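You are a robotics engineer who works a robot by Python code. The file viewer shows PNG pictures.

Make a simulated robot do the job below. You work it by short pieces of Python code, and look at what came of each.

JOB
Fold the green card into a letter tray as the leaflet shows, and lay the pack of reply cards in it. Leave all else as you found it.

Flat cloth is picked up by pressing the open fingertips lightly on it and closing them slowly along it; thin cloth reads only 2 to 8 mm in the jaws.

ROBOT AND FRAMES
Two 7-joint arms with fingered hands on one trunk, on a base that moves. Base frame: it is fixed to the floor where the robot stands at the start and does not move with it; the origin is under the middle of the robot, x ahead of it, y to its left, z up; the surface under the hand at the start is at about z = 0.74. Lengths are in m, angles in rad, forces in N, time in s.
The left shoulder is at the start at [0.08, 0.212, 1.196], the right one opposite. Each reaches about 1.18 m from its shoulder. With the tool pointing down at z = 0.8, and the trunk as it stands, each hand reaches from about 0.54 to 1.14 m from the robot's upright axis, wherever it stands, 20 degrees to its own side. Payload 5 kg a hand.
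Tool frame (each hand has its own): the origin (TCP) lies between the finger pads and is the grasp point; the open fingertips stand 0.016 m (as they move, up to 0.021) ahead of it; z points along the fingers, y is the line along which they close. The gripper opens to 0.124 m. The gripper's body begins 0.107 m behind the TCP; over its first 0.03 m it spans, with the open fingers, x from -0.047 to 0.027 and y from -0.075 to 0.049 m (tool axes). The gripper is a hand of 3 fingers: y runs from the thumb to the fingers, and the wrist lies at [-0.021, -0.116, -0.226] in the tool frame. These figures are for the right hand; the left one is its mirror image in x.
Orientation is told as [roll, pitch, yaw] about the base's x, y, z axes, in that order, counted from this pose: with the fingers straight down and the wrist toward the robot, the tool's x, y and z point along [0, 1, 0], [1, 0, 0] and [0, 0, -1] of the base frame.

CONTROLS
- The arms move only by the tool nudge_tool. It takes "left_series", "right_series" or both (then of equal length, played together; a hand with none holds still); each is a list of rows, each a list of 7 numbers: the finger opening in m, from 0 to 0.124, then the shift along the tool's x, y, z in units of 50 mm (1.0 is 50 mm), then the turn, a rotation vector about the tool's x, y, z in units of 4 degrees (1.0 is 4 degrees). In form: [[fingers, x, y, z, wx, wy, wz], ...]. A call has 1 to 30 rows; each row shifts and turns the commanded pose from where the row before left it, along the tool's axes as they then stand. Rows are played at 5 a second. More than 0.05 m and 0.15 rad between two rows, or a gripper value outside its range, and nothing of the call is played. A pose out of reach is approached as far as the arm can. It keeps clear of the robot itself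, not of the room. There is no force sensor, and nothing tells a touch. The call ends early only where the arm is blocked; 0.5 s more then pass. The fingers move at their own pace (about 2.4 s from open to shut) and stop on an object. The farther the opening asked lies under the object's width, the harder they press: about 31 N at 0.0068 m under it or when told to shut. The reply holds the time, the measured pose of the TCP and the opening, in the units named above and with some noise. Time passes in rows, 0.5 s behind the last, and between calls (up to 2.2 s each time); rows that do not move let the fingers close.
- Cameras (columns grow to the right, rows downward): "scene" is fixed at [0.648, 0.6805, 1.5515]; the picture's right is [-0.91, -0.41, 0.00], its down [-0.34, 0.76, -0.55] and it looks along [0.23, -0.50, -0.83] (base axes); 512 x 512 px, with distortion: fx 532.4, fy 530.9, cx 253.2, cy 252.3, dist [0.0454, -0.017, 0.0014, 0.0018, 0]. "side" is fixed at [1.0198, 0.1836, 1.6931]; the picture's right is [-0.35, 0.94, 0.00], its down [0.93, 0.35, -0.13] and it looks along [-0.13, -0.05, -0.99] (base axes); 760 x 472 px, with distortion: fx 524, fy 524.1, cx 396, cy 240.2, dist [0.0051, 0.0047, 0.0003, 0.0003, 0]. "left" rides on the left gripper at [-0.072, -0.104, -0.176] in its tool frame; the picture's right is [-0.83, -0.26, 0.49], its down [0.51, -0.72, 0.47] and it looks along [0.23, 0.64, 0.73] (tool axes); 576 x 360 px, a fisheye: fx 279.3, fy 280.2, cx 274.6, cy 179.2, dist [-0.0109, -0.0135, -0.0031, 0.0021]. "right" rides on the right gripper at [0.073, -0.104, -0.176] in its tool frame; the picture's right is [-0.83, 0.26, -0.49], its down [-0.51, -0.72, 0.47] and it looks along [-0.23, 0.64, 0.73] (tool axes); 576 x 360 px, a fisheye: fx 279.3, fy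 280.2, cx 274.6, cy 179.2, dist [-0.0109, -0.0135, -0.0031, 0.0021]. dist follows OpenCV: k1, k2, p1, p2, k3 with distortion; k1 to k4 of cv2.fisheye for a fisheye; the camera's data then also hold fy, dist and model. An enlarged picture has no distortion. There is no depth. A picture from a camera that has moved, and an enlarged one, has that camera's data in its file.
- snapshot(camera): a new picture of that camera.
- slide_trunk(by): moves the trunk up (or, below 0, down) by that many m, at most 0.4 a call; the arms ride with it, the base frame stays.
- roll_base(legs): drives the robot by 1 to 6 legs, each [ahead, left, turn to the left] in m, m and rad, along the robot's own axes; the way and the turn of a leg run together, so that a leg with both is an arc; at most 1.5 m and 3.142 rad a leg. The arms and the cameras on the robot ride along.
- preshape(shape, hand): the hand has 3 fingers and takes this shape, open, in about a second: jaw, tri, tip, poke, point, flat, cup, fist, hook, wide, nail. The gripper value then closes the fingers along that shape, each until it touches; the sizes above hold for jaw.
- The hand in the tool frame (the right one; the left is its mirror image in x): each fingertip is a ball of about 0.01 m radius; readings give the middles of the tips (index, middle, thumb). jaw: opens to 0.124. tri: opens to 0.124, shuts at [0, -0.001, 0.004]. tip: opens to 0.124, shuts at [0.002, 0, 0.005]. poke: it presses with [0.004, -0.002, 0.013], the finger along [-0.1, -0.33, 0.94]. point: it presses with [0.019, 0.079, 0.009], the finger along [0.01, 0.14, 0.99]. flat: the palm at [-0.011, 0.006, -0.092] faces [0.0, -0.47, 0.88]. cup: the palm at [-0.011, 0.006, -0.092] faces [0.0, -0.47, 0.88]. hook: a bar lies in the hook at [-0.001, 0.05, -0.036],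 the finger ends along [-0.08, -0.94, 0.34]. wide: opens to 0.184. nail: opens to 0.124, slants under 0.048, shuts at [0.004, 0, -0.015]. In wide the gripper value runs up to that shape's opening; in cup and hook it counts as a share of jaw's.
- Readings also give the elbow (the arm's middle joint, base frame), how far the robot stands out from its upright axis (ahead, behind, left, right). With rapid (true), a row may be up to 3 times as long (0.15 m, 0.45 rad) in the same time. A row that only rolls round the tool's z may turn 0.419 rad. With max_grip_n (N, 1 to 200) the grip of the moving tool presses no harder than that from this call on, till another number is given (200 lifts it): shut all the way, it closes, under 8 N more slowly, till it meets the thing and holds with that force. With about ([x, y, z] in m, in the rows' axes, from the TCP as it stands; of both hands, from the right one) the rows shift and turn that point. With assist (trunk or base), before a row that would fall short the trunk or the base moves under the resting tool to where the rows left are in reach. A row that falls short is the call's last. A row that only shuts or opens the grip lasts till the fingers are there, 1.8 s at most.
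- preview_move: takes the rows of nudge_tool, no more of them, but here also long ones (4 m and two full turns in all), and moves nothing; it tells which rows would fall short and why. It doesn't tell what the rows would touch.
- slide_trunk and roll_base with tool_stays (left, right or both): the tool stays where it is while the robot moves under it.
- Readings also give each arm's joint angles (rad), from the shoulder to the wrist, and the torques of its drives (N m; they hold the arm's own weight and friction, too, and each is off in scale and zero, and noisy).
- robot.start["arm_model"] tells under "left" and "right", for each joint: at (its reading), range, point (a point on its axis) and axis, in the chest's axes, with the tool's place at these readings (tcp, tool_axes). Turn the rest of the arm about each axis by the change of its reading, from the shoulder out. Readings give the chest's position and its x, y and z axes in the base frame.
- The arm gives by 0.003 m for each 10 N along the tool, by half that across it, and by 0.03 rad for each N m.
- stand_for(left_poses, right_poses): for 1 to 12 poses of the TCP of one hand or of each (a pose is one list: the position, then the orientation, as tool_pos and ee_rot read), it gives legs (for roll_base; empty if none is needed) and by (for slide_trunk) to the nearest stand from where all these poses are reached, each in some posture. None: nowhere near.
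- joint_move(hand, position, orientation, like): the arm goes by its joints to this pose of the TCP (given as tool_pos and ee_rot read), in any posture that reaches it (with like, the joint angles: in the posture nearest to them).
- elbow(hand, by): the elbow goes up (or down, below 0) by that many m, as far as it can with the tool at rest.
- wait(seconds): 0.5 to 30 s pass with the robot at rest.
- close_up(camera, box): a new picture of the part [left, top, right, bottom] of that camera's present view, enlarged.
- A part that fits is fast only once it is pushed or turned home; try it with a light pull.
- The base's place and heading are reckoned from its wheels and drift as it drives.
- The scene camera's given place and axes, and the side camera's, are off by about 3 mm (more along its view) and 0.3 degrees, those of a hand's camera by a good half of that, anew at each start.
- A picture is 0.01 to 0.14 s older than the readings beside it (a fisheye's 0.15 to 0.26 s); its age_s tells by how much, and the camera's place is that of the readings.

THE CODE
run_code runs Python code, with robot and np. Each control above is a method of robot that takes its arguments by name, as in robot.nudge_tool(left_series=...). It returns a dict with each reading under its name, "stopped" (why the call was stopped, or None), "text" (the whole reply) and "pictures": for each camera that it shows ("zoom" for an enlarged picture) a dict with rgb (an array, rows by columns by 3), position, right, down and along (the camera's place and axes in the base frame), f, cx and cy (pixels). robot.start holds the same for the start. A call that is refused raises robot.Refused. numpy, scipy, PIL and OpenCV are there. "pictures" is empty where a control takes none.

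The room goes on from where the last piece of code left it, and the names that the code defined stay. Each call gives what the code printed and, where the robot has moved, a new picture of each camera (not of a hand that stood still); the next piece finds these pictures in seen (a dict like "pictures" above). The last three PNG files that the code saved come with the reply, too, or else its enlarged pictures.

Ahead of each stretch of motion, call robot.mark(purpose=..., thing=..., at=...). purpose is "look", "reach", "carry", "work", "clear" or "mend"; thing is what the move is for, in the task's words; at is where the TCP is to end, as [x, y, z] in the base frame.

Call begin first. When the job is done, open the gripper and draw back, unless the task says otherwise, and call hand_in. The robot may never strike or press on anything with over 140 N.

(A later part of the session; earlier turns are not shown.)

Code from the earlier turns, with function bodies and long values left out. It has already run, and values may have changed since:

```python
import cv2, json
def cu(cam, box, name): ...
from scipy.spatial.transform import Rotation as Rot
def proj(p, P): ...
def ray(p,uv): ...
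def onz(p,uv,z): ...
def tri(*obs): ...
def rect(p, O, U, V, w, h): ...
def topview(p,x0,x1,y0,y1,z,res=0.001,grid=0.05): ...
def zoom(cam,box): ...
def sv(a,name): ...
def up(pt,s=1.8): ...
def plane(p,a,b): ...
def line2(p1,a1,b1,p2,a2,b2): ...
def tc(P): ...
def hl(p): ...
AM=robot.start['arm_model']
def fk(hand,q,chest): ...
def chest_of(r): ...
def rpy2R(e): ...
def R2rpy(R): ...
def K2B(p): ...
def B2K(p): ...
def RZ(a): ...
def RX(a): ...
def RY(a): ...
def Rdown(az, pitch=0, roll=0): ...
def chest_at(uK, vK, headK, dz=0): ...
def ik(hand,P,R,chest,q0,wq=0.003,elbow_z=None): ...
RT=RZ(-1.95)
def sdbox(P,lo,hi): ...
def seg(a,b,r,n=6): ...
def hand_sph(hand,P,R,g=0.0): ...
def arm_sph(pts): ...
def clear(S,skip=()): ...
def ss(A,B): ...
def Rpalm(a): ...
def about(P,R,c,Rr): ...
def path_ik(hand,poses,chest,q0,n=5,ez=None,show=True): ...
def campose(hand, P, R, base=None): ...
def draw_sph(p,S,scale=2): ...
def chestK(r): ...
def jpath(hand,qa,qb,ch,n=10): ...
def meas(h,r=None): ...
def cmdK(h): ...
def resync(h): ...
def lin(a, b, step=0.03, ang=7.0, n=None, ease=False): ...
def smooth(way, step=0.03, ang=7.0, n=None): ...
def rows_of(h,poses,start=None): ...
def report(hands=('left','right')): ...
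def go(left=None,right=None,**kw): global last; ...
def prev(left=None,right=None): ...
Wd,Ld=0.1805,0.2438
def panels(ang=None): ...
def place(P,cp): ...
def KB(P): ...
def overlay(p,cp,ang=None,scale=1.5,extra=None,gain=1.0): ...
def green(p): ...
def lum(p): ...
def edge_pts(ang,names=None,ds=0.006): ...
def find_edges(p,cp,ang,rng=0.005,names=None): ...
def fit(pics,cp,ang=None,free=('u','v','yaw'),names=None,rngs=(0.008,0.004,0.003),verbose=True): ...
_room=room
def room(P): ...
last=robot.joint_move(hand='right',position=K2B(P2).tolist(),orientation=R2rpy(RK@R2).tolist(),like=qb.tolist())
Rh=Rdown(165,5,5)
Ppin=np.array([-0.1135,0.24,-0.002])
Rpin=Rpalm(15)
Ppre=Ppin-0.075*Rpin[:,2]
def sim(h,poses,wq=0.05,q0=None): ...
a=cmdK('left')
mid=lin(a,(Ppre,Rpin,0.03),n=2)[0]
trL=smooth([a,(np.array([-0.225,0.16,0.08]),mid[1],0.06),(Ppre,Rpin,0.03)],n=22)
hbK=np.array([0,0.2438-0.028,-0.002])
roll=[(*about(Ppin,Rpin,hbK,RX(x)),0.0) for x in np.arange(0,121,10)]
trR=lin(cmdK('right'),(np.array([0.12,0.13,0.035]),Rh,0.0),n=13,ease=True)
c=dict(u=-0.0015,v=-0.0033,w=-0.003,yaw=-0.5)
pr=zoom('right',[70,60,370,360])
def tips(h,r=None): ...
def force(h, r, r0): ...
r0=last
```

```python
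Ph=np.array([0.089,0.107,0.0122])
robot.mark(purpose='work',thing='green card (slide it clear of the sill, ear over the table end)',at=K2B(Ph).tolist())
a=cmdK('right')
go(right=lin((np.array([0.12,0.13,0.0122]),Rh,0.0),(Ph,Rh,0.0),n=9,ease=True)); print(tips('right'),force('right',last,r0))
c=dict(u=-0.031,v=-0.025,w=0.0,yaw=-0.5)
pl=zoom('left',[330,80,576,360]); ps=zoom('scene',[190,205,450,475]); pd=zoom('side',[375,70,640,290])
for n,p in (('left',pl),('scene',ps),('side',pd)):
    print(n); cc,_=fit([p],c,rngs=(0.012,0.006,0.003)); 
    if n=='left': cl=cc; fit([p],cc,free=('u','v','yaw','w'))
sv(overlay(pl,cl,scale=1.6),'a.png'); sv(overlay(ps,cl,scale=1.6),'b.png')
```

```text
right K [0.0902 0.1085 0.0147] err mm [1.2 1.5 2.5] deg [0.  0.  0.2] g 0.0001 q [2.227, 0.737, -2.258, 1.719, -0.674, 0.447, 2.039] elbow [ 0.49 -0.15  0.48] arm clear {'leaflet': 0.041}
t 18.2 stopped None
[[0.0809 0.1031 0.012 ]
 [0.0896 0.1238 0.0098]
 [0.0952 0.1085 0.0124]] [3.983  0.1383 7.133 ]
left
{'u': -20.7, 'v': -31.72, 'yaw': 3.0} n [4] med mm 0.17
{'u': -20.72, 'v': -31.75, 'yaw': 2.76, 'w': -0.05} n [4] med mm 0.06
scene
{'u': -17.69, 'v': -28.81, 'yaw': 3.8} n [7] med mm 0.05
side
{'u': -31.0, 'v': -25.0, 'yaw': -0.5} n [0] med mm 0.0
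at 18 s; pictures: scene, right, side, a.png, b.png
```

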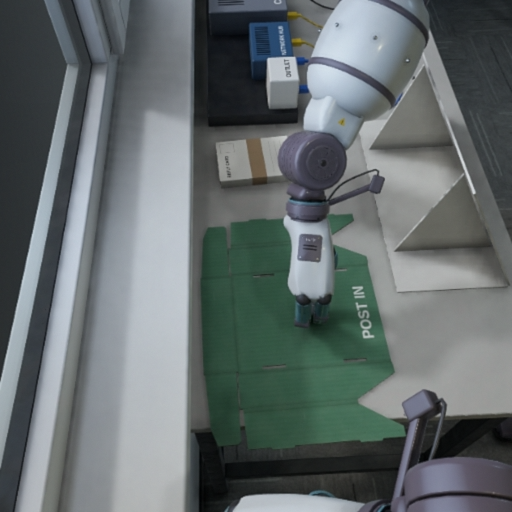

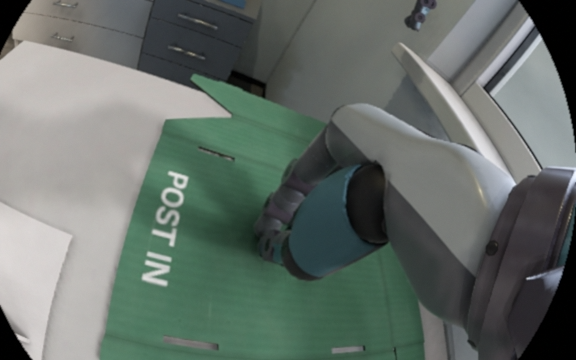

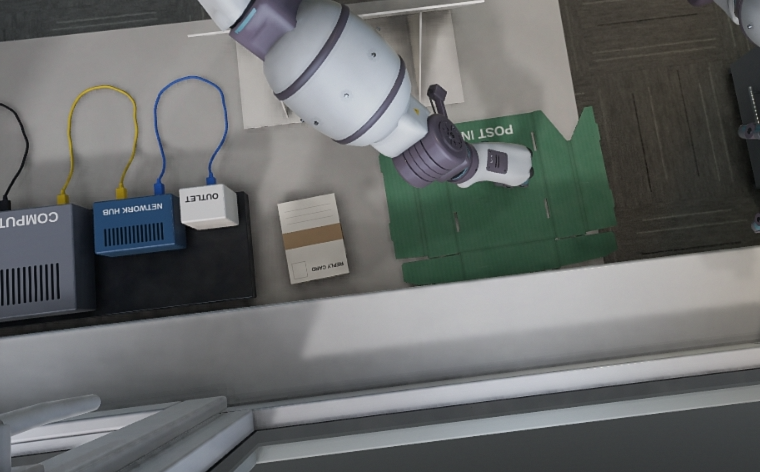

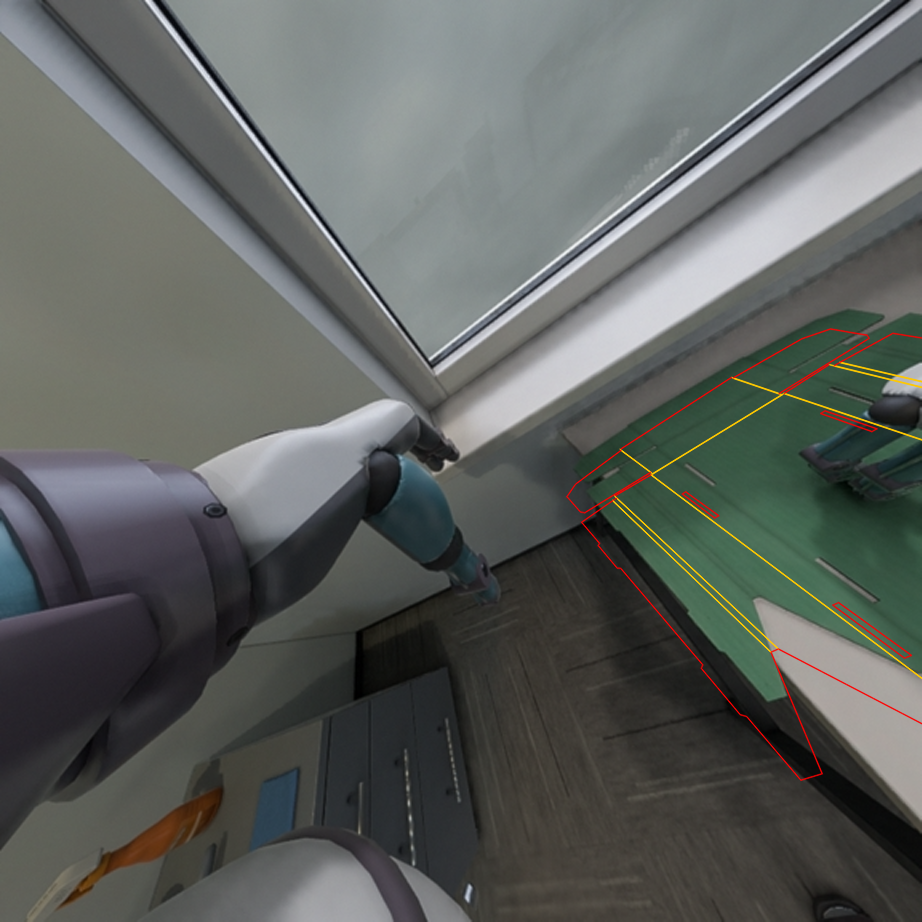

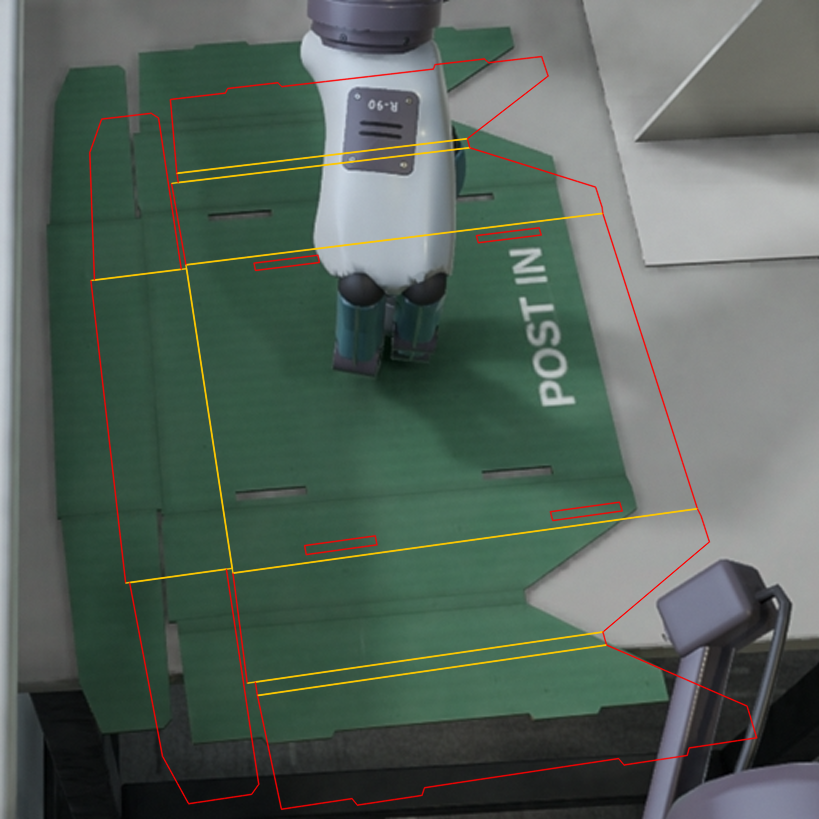

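```python
c=dict(u=-0.0015,v=-0.003,w=0.0,yaw=-0.5)
for n,p in (('left',pl),('scene',ps),('side',pd)):
    print(n); cc,_=fit([p],c); 
    if n=='left': cl=cc; fit([p],cc,free=('u','v','yaw','w'))
    if n=='scene': cs=cc
sv(overlay(ps,cs,scale=1.6),'b.png')
z=zoom('left',[385,120,485,220]); sv(overlay(z,cl,scale=1.5),'a.png')
c=dict(u=-0.0018,v=-0.003,w=0.0,yaw=-0.55)
aa=14
Rpin=RZ(c['yaw'])@Rpalm(aa); Ppin=place(np.array([-0.0965,Ld+0.0255,0]),c)-0.004*Rpin[:,2]; Ppre=Ppin-0.06*Rpin[:,2]
hbK=place(np.array([0,Ld,0]),c); ax=RZ(c['yaw'])[:,0]
def rollp(x,g=0.0): return (*about(Ppin,Rpin,hbK,Rot.from_rotvec(ax*np.radians(x)).as_matrix()),g)
roll=[rollp(x) for x in np.arange(0,116,5)]
qa=np.array(last['left_joint angles']); ch=chestK(last)
qb,_,_,pts=ik('left',Ppre,Rpin,ch,[0.95,0.5,-0.3,1.5,1.5,-1.3,2.0],elbow_z=0.09); print('start',np.round(qb,2),np.round(pts[3],2))
sim('left',lin((Ppre,Rpin,0.03),(Ppin,Rpin,0.03))+roll,q0=qb)
for t in np.linspace(0,1,11):
    P,R,pts,_=fk('left',qa+(qb-qa)*t,ch); S=np.vstack([arm_sph(pts),hand_sph('left',P,R,0.124)]); print(np.round(P,3),clear(S))
```

```text
left
{'u': -3.22, 'v': -3.57, 'yaw': -0.58} n [139] med mm 0.26
{'u': -2.33, 'v': -2.66, 'yaw': -0.55, 'w': -1.99} n [139] med mm 0.21
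scene
{'u': 0.27, 'v': 1.0, 'yaw': -0.05} n [236] med mm 0.34
side
{'u': 0.76, 'v': -1.97, 'yaw': -0.32} n [220] med mm 0.22
start [ 0.98  0.53 -0.36  1.42  1.45 -1.25  2.  ] [-0.47 -0.25  0.09]
left 26 rows; end q [ 0.91  0.04  0.17  1.    2.08 -1.29 -0.59] elbow [-0.27 -0.26  0.02] {'hand table': -0.002, 'hand sill': -0.012, 'hand wall': 0.034} joint margin 0.44
[-0.248  0.217  0.187] {'sill': 0.039, 'wall': 0.048}
[-0.222  0.225  0.163] {'sill': 0.01, 'wall': 0.038}
[-0.198  0.228  0.14 ] {'sill': -0.005, 'wall': 0.033}
[-0.176  0.23   0.119] {'sill': -0.016, 'wall': 0.033}
[-0.159  0.23   0.1  ] {'sill': -0.012, 'wall': 0.035}
[-0.145  0.231  0.084] {'sill': 0.005, 'wall': 0.039}
[-0.137  0.232  0.068] {'sill': 0.021, 'wall': 0.045}
[-0.134  0.235  0.052] {'sill': 0.034}
[-0.136  0.239  0.037] {}
[-0.144  0.245  0.019] {'sill': 0.013}
[-0.158  0.252  0.   ] {'sill': 0.014, 'wall': 0.05}
at 18 s; pictures: b.png, a.png
```

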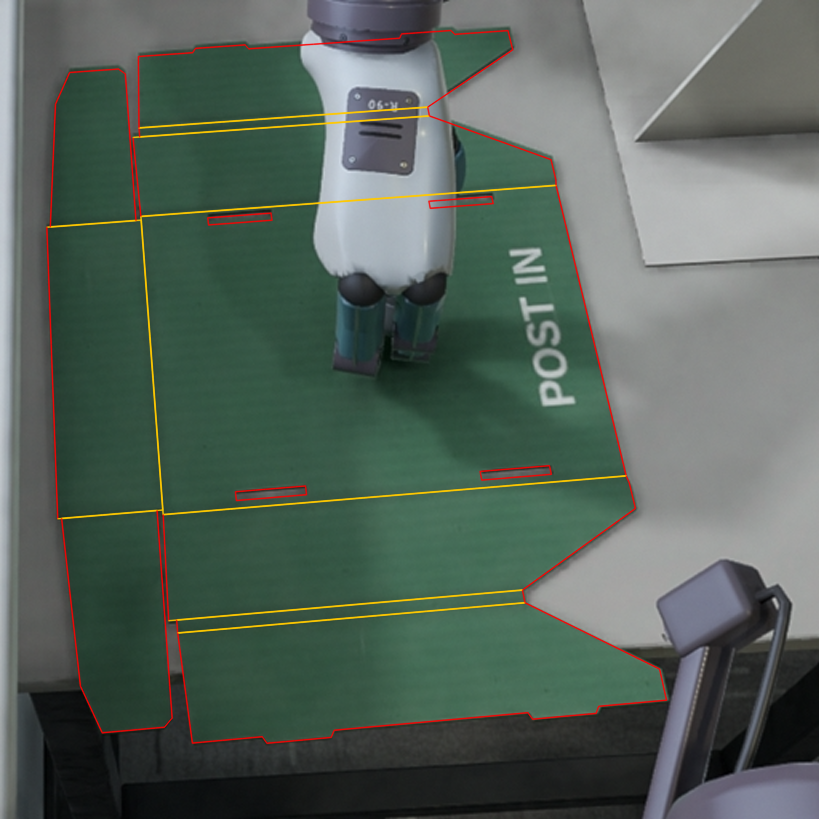

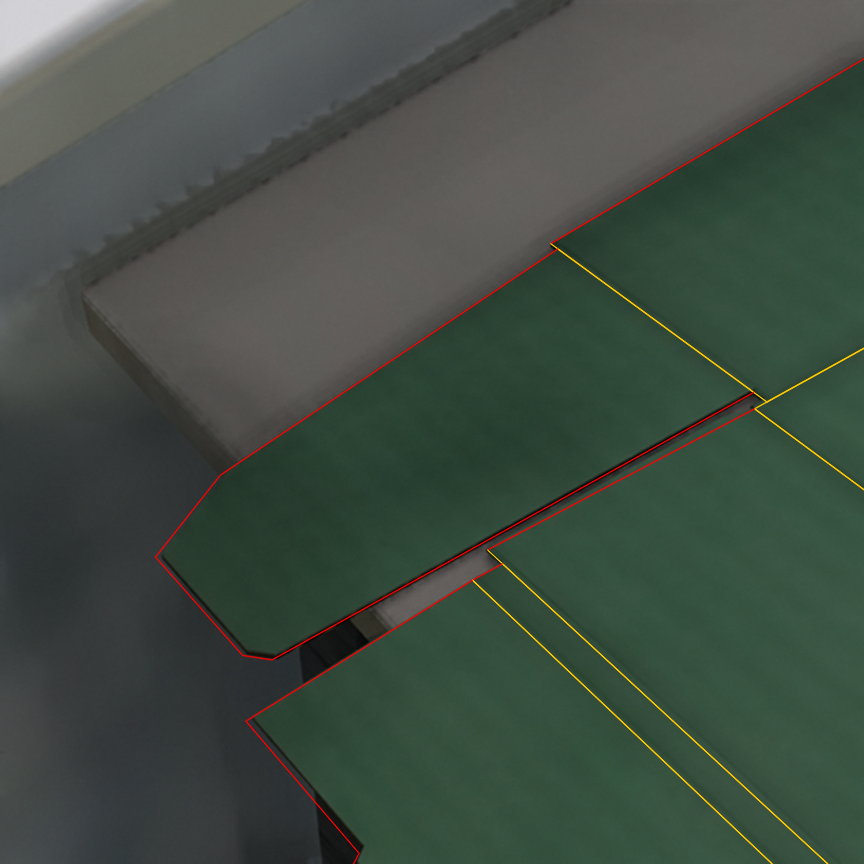

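```python
zs=zoom('right',[370,20,450,100]); sv(cv2.resize(zs['rgb'],None,fx=1.4,fy=1.4),'a.png')
zs2=zoom('left',[215,130,315,230]); sv(cv2.resize(zs2['rgb'],None,fx=1.4,fy=1.4),'b.png')
for uv in ((86,292),(238,457),(383,612),(366,610)): print(B2K(onz(z,up(uv,1.5),0.741)))
zs3=zoom('scene',[380,370,470,460]); sv(cv2.resize(zs3['rgb'],None,fx=1.4,fy=1.4),'c.png')
```

```text
[-0.0745  0.3523 -0.003 ]
[-0.0772  0.2905 -0.003 ]
[-0.079   0.2424 -0.003 ]
[-0.0812  0.2446 -0.003 ]
at 18 s; pictures: a.png, b.png, c.png
```

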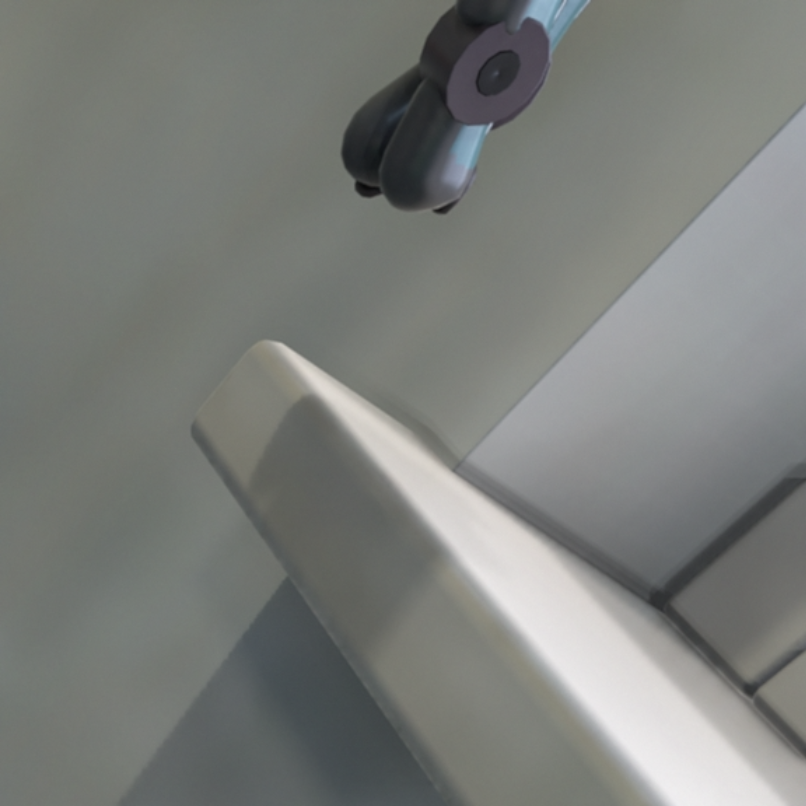

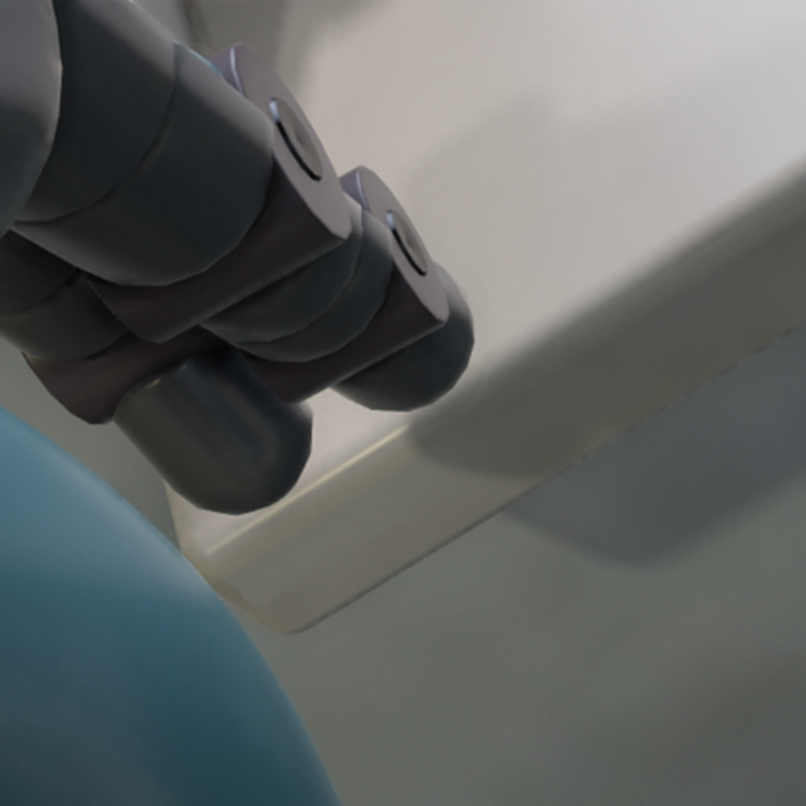

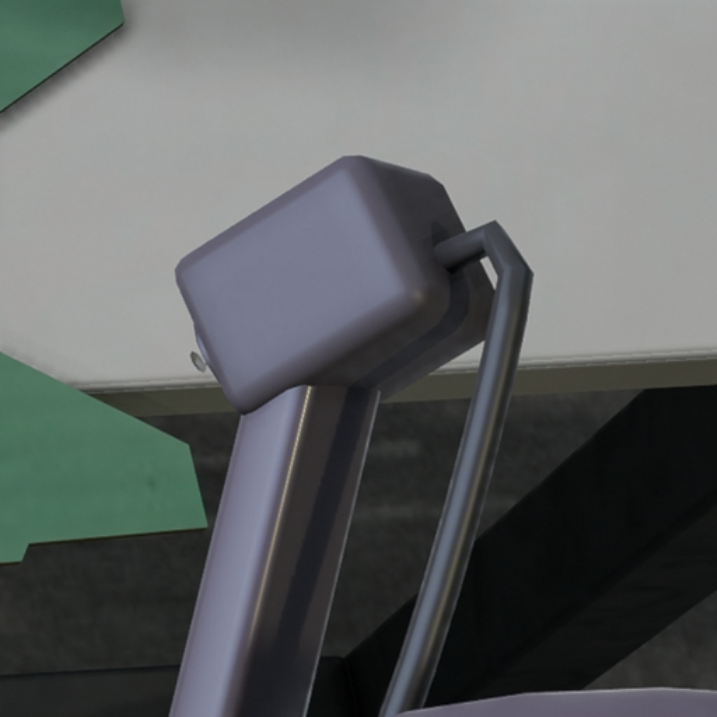

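```python
for a_,b_ in (((192,428),(285,632)),((268,342),(195,560))):
    X,e=tri((zs,up(a_,1.4)),(zs2,up(b_,1.4))); print(B2K(X),e,B2K(X)@RT)
print('reveal',B2K(onz(zs,up((455,468),1.4),0.88)))
def room(P):
    o=_room(P); Q=P@RT
    o['wall']=np.minimum(o['wall'],sdbox(Q,[-2,0.348,-1],[-0.22,0.6,2])); o['sill']=sdbox(Q,[-0.30,0.302,0.103],[2,0.6,0.137])
    o['table']=sdbox(Q,[-0.089,-0.262,-0.03],[1.5,0.35,-0.003]); return o
for Pt,a2 in (([-0.19,0.215,0.0],16),([-0.21,0.2,0.0],18),([-0.2,0.2,-0.0],14)):
    Rt=Rpalm(a2)
    qb,_,_,pts=ik('left',np.array(Pt),Rt,ch,[0.95,0.5,-0.3,1.5,1.5,-1.3,2.0],elbow_z=0.09); print('start',np.round(qb,2),np.round(pts[3],2))
    w={}
    for t in np.linspace(0,1,21):
        P,R,pts,_=fk('left',qa+(qb-qa)*t,ch); S=np.vstack([arm_sph(pts),hand_sph('left',P,R,0.124)])
        for k,x in clear(S).items(): w[k]=min(w.get(k,1),x)
    print(w)
```

```text
[-0.2957  0.3225  0.103 ] [0.0002, 0.0002] [-0.3065  0.3122  0.103 ]
[-0.2944  0.3227  0.1291] [0.0001, 0.0001] [-0.3052  0.3125  0.1291]
reveal [-0.2307  0.3503  0.136 ]
start [ 0.87  0.62 -0.32  1.54  1.48 -1.2   2.05] [-0.51 -0.3   0.09]
{'sill': -0.006, 'wall': 0.039}
start [ 0.81  0.65 -0.29  1.59  1.48 -1.18  2.07] [-0.53 -0.32  0.09]
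{'sill': -0.001, 'wall': 0.042}
start [ 0.85  0.63 -0.3   1.55  1.5  -1.23  2.01] [-0.52 -0.31  0.09]
{'sill': -0.001, 'wall': 0.042}
at 18 s; pictures: none, as the robot has not moved
```

```python
def room(P):
    o=_room(P); Q=P@RT
    o['wall']=np.minimum(o['wall'],sdbox(Q,[-2,0.344,-1],[-0.24,0.6,2])); o['sill']=sdbox(Q,[-0.307,0.307,0.103],[2,0.6,0.137])
    o['table']=sdbox(Q,[-0.089,-0.262,-0.03],[1.5,0.35,-0.003]); return o
aa=17
Rpin=RZ(c['yaw'])@Rpalm(aa); Ppin=place(np.array([-0.0965,Ld+0.0255,0]),c)-0.004*Rpin[:,2]
P8,R8,_=rollp(8); Ppre=P8-0.05*R8[:,2]; Ppre[2]=P8[2]
a=cmdK('left'); mid=lin(a,(Ppre,R8,0.03),n=2)[0]
trL=smooth([a,(np.array([-0.215,0.17,0.075]),mid[1],0.05),(Ppre,R8,0.026)],n=20); trL+=trL[-1:]
sim('left',trL); q_=sim.q
sim('left',lin((Ppre,R8,0.026),(P8,R8,0.026))+[rollp(x) for x in range(10,116,5)],q0=q_)
robot.mark(purpose='reach',thing='green card (left ear of the back wall)',at=K2B(P8).tolist())
go(left=trL)
```

```text
left 21 rows; end q [ 1.03 -0.25  0.64  1.49  0.51 -1.81  1.47] elbow [-0.14 -0.23  0.05] {'hand sill': 0.039, 'arm table': -0.001, 'hand table': 0.047} joint margin 0.03
left 24 rows; end q [ 1.06 -0.22  0.79  0.95  1.52 -1.63 -0.52] elbow [-0.16 -0.22  0.06] {'arm table': -0.029, 'hand table': -0.001, 'hand sill': 0.02} joint margin 0.07
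left K [-0.1477  0.2531  0.0013] err mm [-0.2  1.2 -2.1] deg [0.1 0.2 0.1] g 0.0254 q [0.869, 0.216, 0.044, 1.484, 1.082, -1.424, 1.841] elbow [-0.35 -0.28  0.03] arm clear {}
t 23.1 stopped None
at 23 s; pictures: scene, left, side
```

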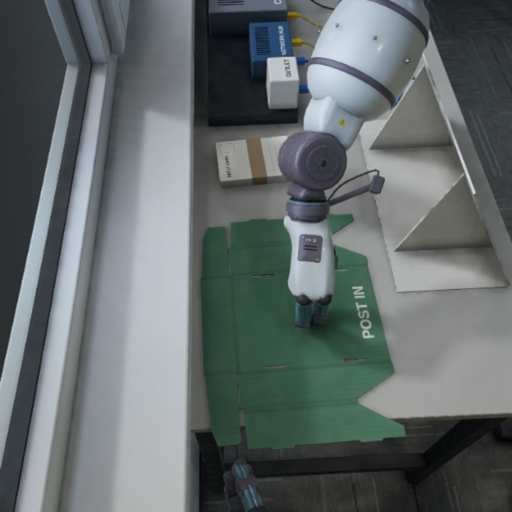

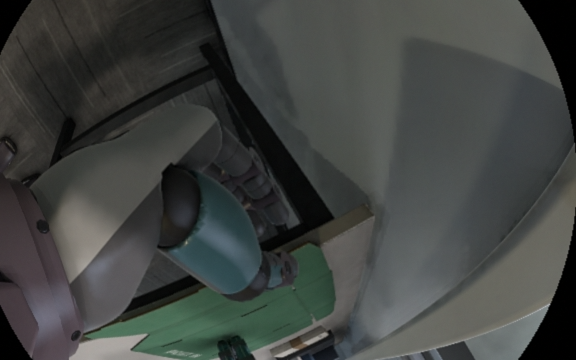

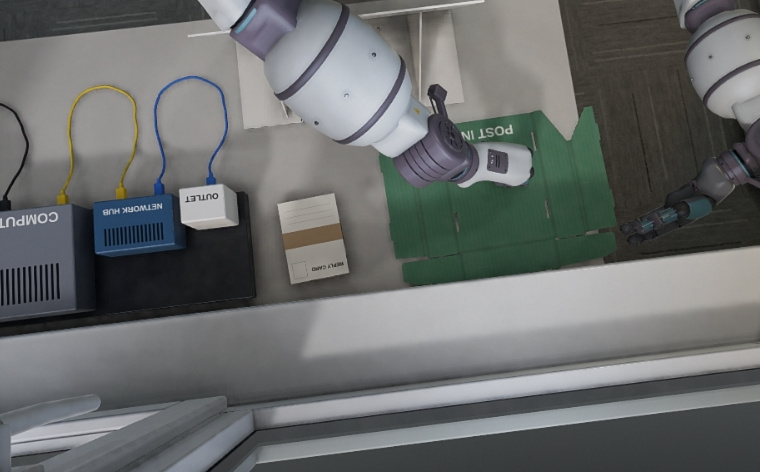

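```python
T=tips('left'); print(T,last['left_fingertips'])
ex=np.c_[T,np.full(3,0.01)]
cd=dict(u=0.0008,v=-0.002,w=0,yaw=-0.32)
za=zoom('side',[585,190,685,270]); zb_=zoom('scene',[195,415,285,505]); zc2=zoom('left',[235,180,375,320])
sv(overlay(za,cd,scale=1.3,extra=ex,gain=1.6),'a.png'); sv(overlay(zb_,cs,scale=1.6,extra=ex,gain=1.6),'b.png')
cl2,_=fit([zc2],c,free=('u','v','w'))
sv(overlay(zc2,c,scale=1.6,extra=ex,gain=1.8),'c.png')
```

```text
[[-0.1448  0.2653 -0.0196]
 [-0.1388  0.2432 -0.0238]
 [-0.1431  0.2513  0.025 ]] [[-0.008, 0.0224, 0.0054], [0.0153, 0.0234, 0.0048], [-0.0003, -0.0237, 0.0048]]
{'u': 3.99, 'v': -0.87, 'w': -2.35} n [92] med mm 0.07
at 23 s; pictures: a.png, b.png, c.png
```

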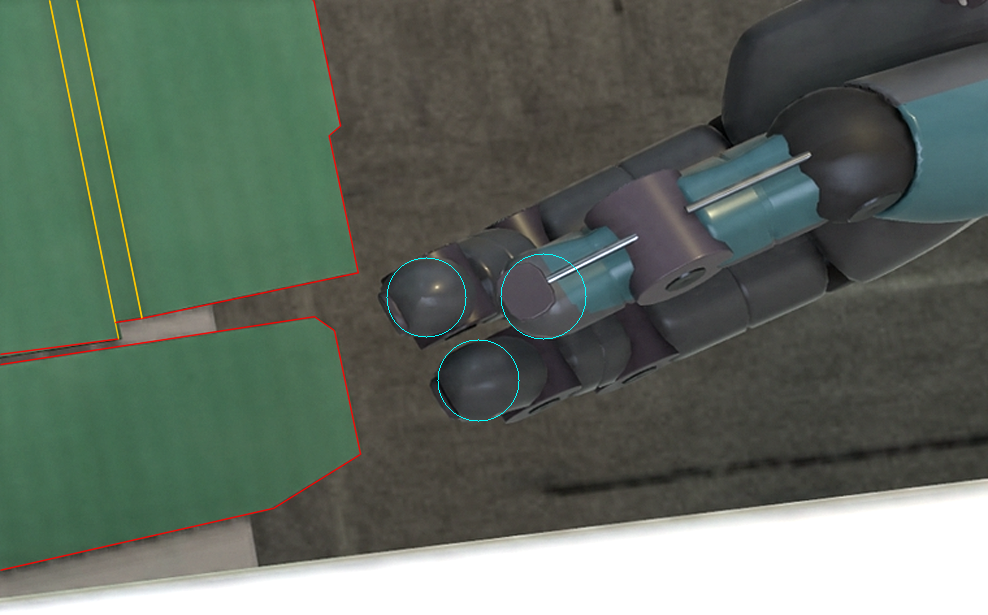

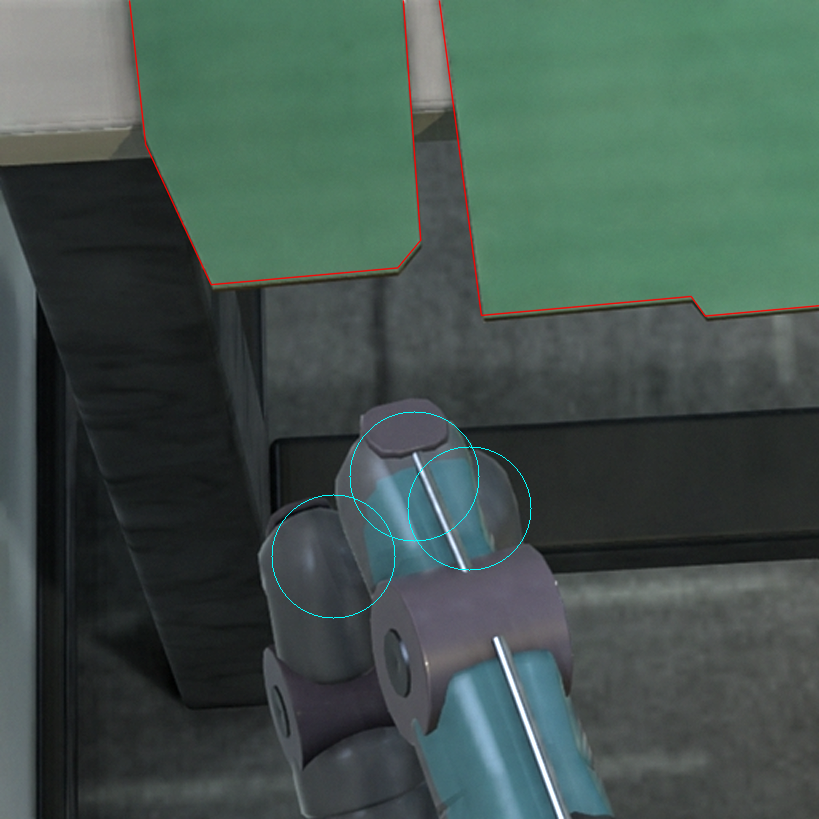

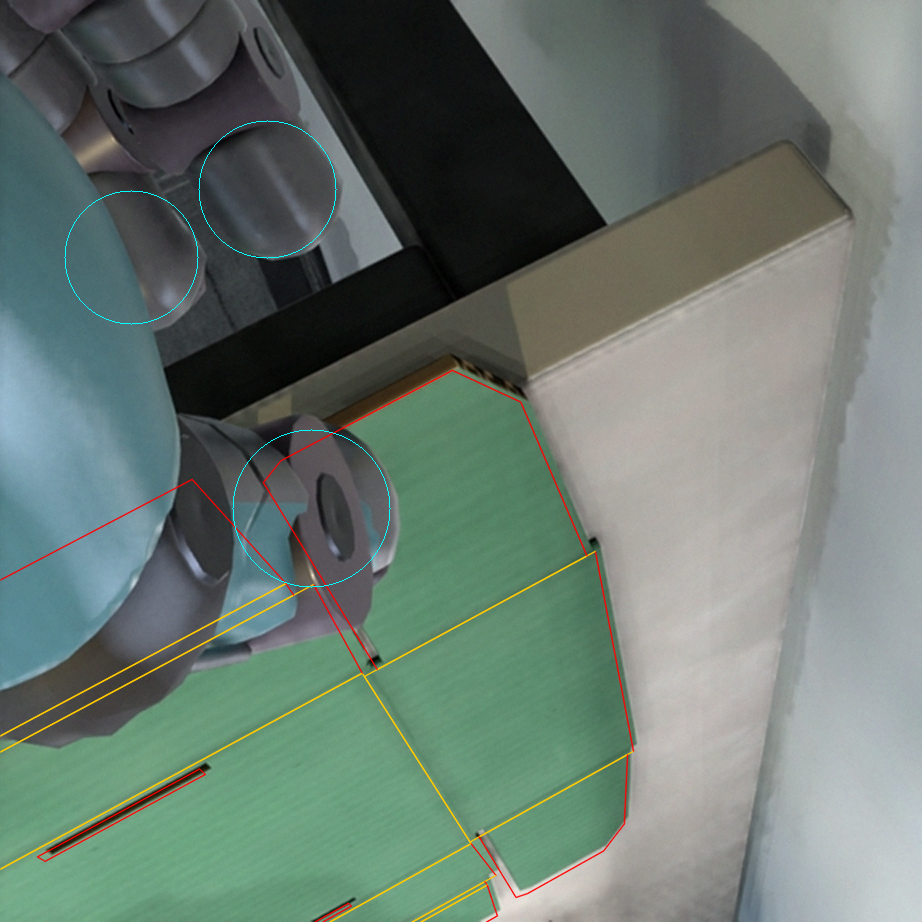

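```python
c=dict(u=-0.0006,v=-0.0023,w=-0.0006,yaw=-0.45)
hbK=place(np.array([0,Ld,0]),c); ax=RZ(c['yaw'])[:,0]
Rpin=RZ(c['yaw'])@Rpalm(aa); Ppin=place(np.array([-0.0975,Ld+0.0245,0]),c)-0.0048*Rpin[:,2]
P8,R8,_=rollp(8)
tr=lin(cmdK('left'),(P8,R8,0.016),n=7,ease=True)+[(P8,R8,0.008),(P8,R8,0.0)]
robot.mark(purpose='reach',thing='green card (left ear of the back wall)',at=K2B(P8).tolist())
go(left=tr,max_grip_n=14); print(tips('left'),last['left_fingertips'])
T=tips('left'); ex=np.c_[T,np.full(3,0.01)]
za=zoom('side',[565,190,665,270]); zc2=zoom('left',[215,180,375,340])
sv(overlay(za,cd,{'back':8},scale=1.3,extra=ex,gain=1.6),'a.png'); sv(overlay(zc2,c,{'back':8},scale=1.6,extra=ex,gain=1.8),'c.png')
```

```text
left K [-0.102   0.2663  0.0022] err mm [-1.4  1.2 -0.4] deg [ 0.1  0.2 -0.1] g 0.0027 q [0.899, 0.239, -0.086, 1.464, 1.105, -1.323, 1.906] elbow [-0.36 -0.27  0.03] arm clear {}
t 26.3 stopped None
[[-0.1001  0.2771 -0.0067]
 [-0.0938  0.2531 -0.0093]
 [-0.0995  0.2654  0.0134]] [[-0.0085, 0.0103, 0.0045], [0.0164, 0.0095, 0.0037], [0.0001, -0.0112, 0.0026]]
at 26 s; pictures: scene, left, side, a.png, c.png
```

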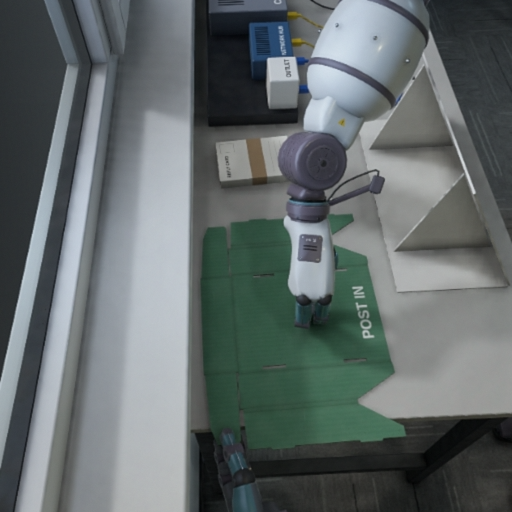

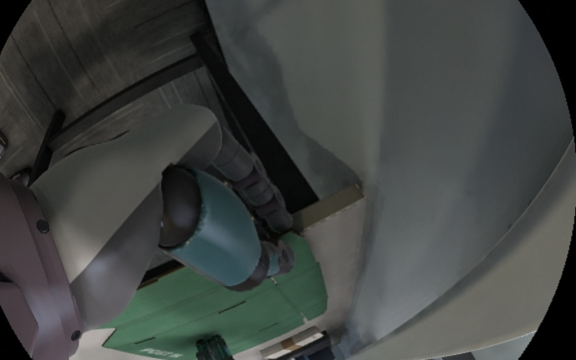

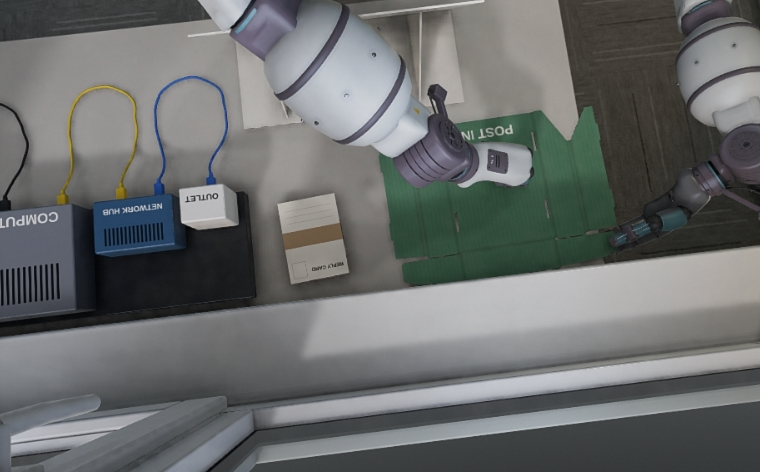

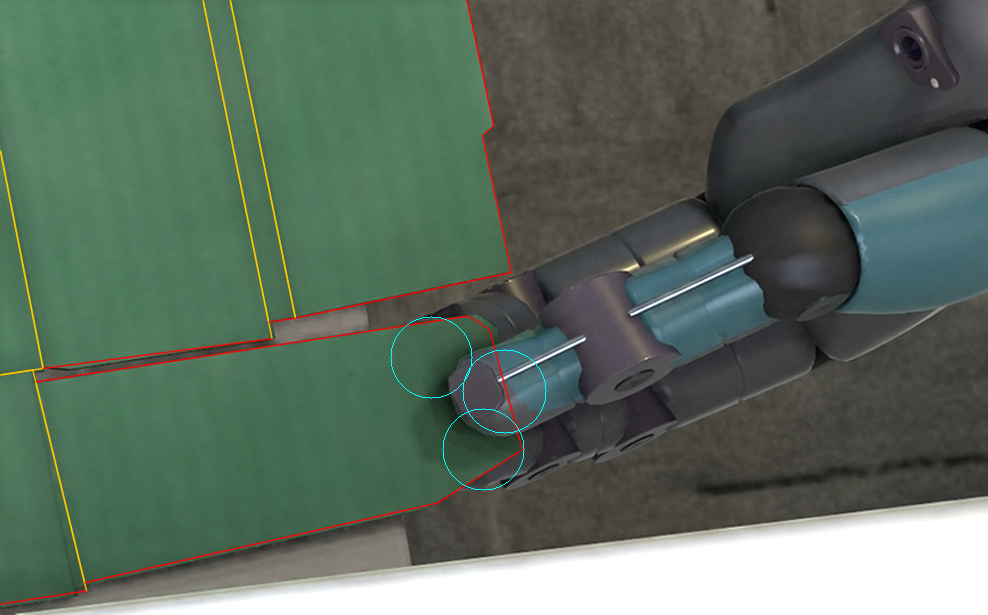

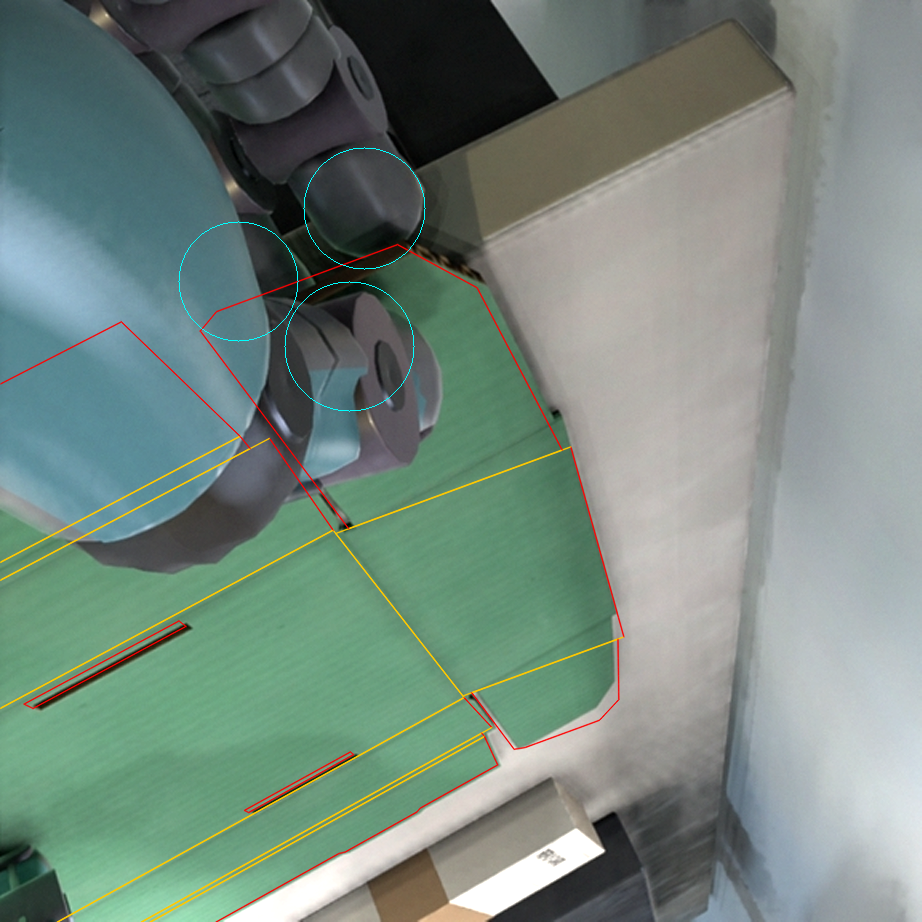

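```python
robot.mark(purpose='work',thing='green card (step 2: fold the back wall up)',at=K2B(rollp(110)[0]).tolist())
rL0=last
go(left=[rollp(x) for x in (9,12,17,22,27,30)]); print(tips('left'),last['left_fingertips'],force('left',last,rL0),last['left_joint torques']); report(['right'])
T=tips('left'); ex=np.c_[T,np.full(3,0.01)]
za=zoom('side',[565,190,665,270]); zc2=zoom('left',[215,180,375,340]); ps=zoom('scene',[180,205,440,475])
cs2,a_=fit([ps],cs,{'back':25},free=('u','v','yaw','back','earL'),rngs=(0.012,0.006,0.003))
sv(overlay(za,cd,a_,scale=1.3,extra=ex,gain=1.6),'a.png'); sv(overlay(ps,cs2,a_,scale=1.6,gain=1.3),'b.png'); sv(overlay(zc2,c,a_,scale=1.6,extra=ex,gain=1.8),'c.png')
```

```text
left K [-0.101   0.2634  0.0097] err mm [-0.4  1.1 -1.2] deg [-0.   0.2  0.1] g 0.0026 q [0.812, 0.204, -0.042, 1.503, 1.164, -1.089, 1.529] elbow [-0.34 -0.31  0.01] arm clear {}
t 27.8 stopped None
[[-0.0991  0.2767  0.0055]
 [-0.0934  0.2534 -0.0025]
 [-0.0986  0.2604  0.0192]] [[-0.0085, 0.0103, 0.0045], [0.0163, 0.0056, 0.0031], [-0.0014, -0.0097, 0.0029]] [ 0.4088  8.0517 -2.3061] [27.43, 6.14, 3.88, 18.32, 1.15, 0.82, -0.23]
right K [0.0891 0.1076 0.0143] err mm [0.1 0.6 2.1] deg [-0.   0.2  0.2] g 0.0001 q [2.229, 0.737, -2.257, 1.721, -0.674, 0.447, 2.04] elbow [ 0.49 -0.15  0.48] arm clear {'leaflet': 0.041}
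t 27.8 stopped None
{'u': 0.43, 'v': 0.28, 'yaw': 0.1, 'back': 7.47, 'earL': 6.34} n [231] med mm 0.39
at 28 s; pictures: scene, left, side, a.png, b.png, c.png
```

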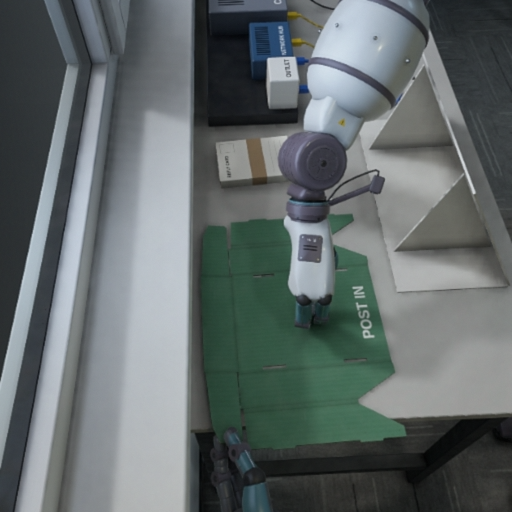

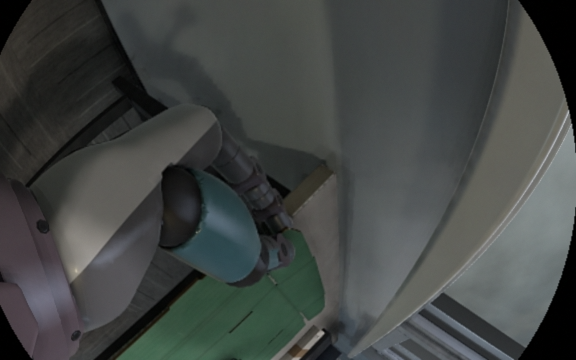

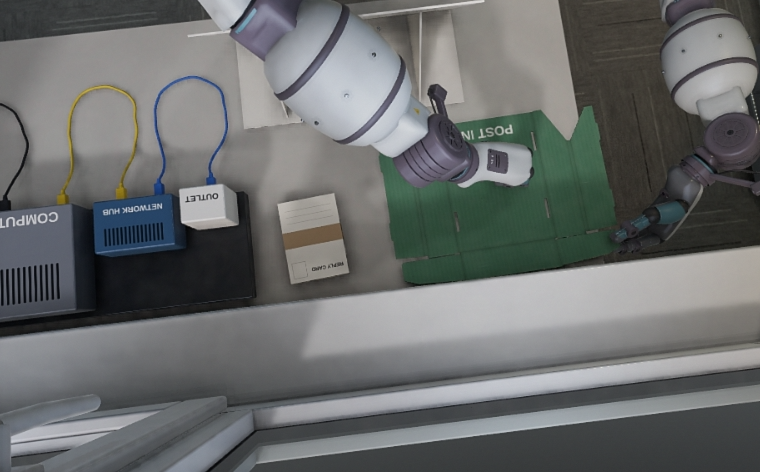

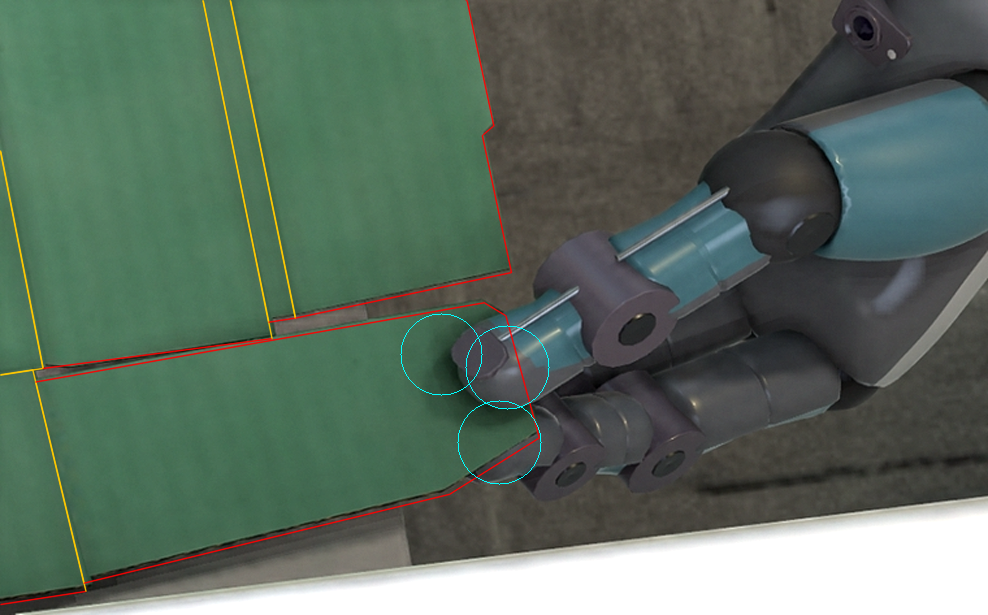

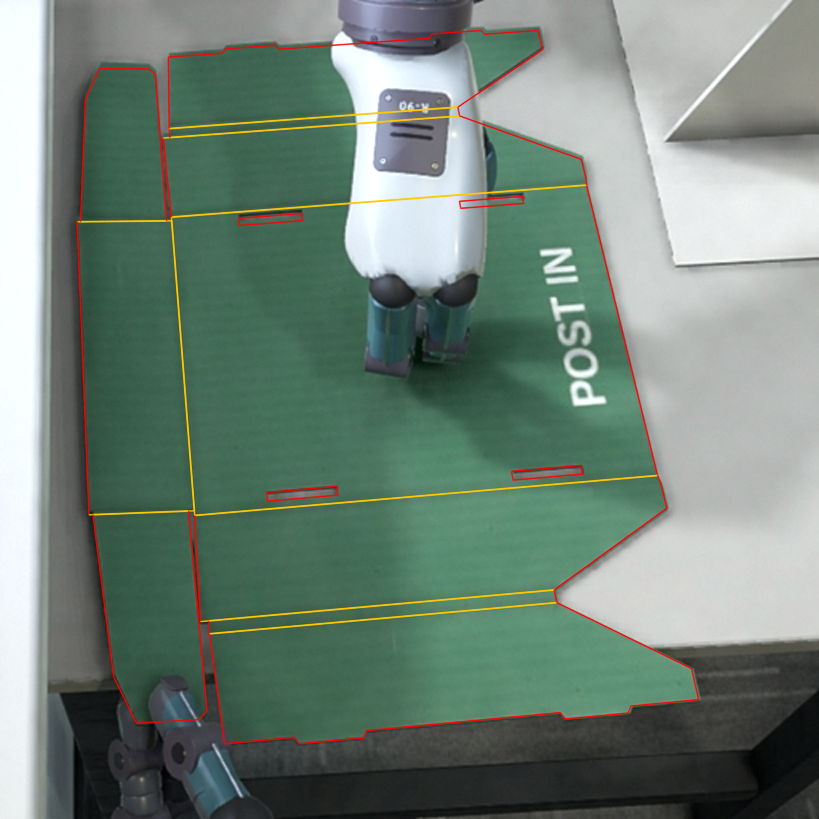

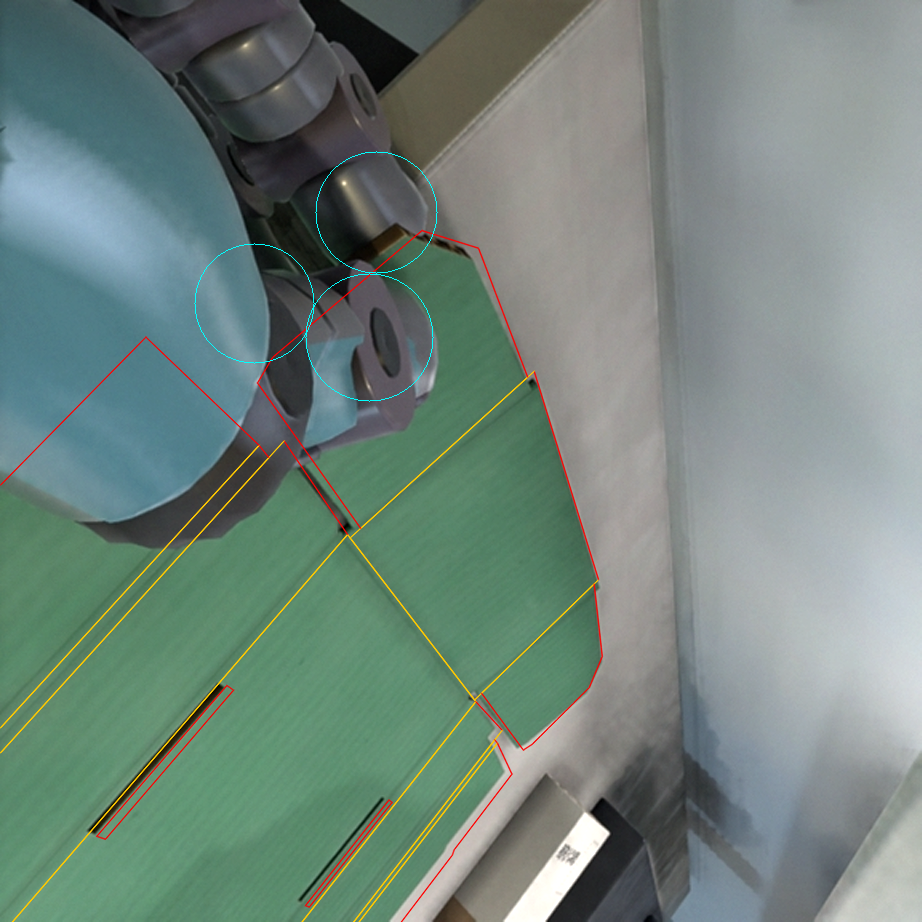

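```python
P30,R30,_=cmdK('left'); mid_t=np.array([-0.005,0.0003,0.0037]); M30=P30+R30@mid_t
def roll2(d,lead):
    Rr=Rot.from_rotvec(ax*np.radians(d)).as_matrix(); M=hbK+Rr@(M30-hbK); R=Rot.from_rotvec(ax*np.radians(d+lead)).as_matrix()@R30
    return (M-R@mid_t,R,0.0)
tr=[roll2(d,l) for d,l in ((0,3),(2,6),(6,8),(12,8),(18,8),(24,8),(29,8),(32,8))]
sim('left',tr+[roll2(d,8) for d in range(36,80,6)])
go(left=tr,max_grip_n=22); print(tips('left'),last['left_fingertips']); report(['right'])
T=tips('left'); ex=np.c_[T,np.full(3,0.01)]
za=zoom('side',[545,170,665,280]); zc2=zoom('left',[215,180,375,340]); ps=zoom('scene',[180,205,440,475])
cs2,a_=fit([ps],cs,{'back':38,'earL':5},free=('u','v','yaw','back','earL'),rngs=(0.012,0.006,0.003))
sv(overlay(za,cd,a_,scale=1.3,extra=ex,gain=1.6),'a.png'); sv(overlay(ps,cs2,a_,scale=1.6,gain=1.3),'b.png'); sv(overlay(zc2,c,a_,scale=1.6,extra=ex,gain=1.8),'c.png')
```

```text
left 16 rows; end q [ 0.97 -0.03  0.32  0.92  1.97 -1.41 -0.59] elbow [-0.24 -0.24  0.03] {'hand table': 0.0} joint margin 0.37
left K [-0.1     0.2556  0.02  ] err mm [0.7 1.7 0.6] deg [-0.3  0.   0. ] g 0.0002 q [0.773, 0.204, -0.073, 1.358, 1.778, -0.792, 0.475] elbow [-0.34 -0.32  0.  ] arm clear {}
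t 29.9 stopped None
[[-0.0988  0.2689  0.0258]
 [-0.0935  0.2566  0.0055]
 [-0.0979  0.2485  0.0259]] [[-0.0093, 0.0105, 0.004], [0.0146, 0.006, 0.0024], [-0.0023, -0.0087, 0.003]]
right K [0.089  0.1079 0.0143] err mm [0.  0.9 2.1] deg [-0.   0.2  0.2] g 0.0001 q [2.231, 0.737, -2.257, 1.721, -0.674, 0.447, 2.04] elbow [ 0.49 -0.15  0.48] arm clear {'leaflet': 0.041}
t 29.9 stopped None
{'u': -0.86, 'v': 2.01, 'yaw': -0.74, 'back': 53.12, 'earL': 3.46} n [220] med mm 0.44
at 30 s; pictures: scene, left, side, a.png, b.png, c.png
```

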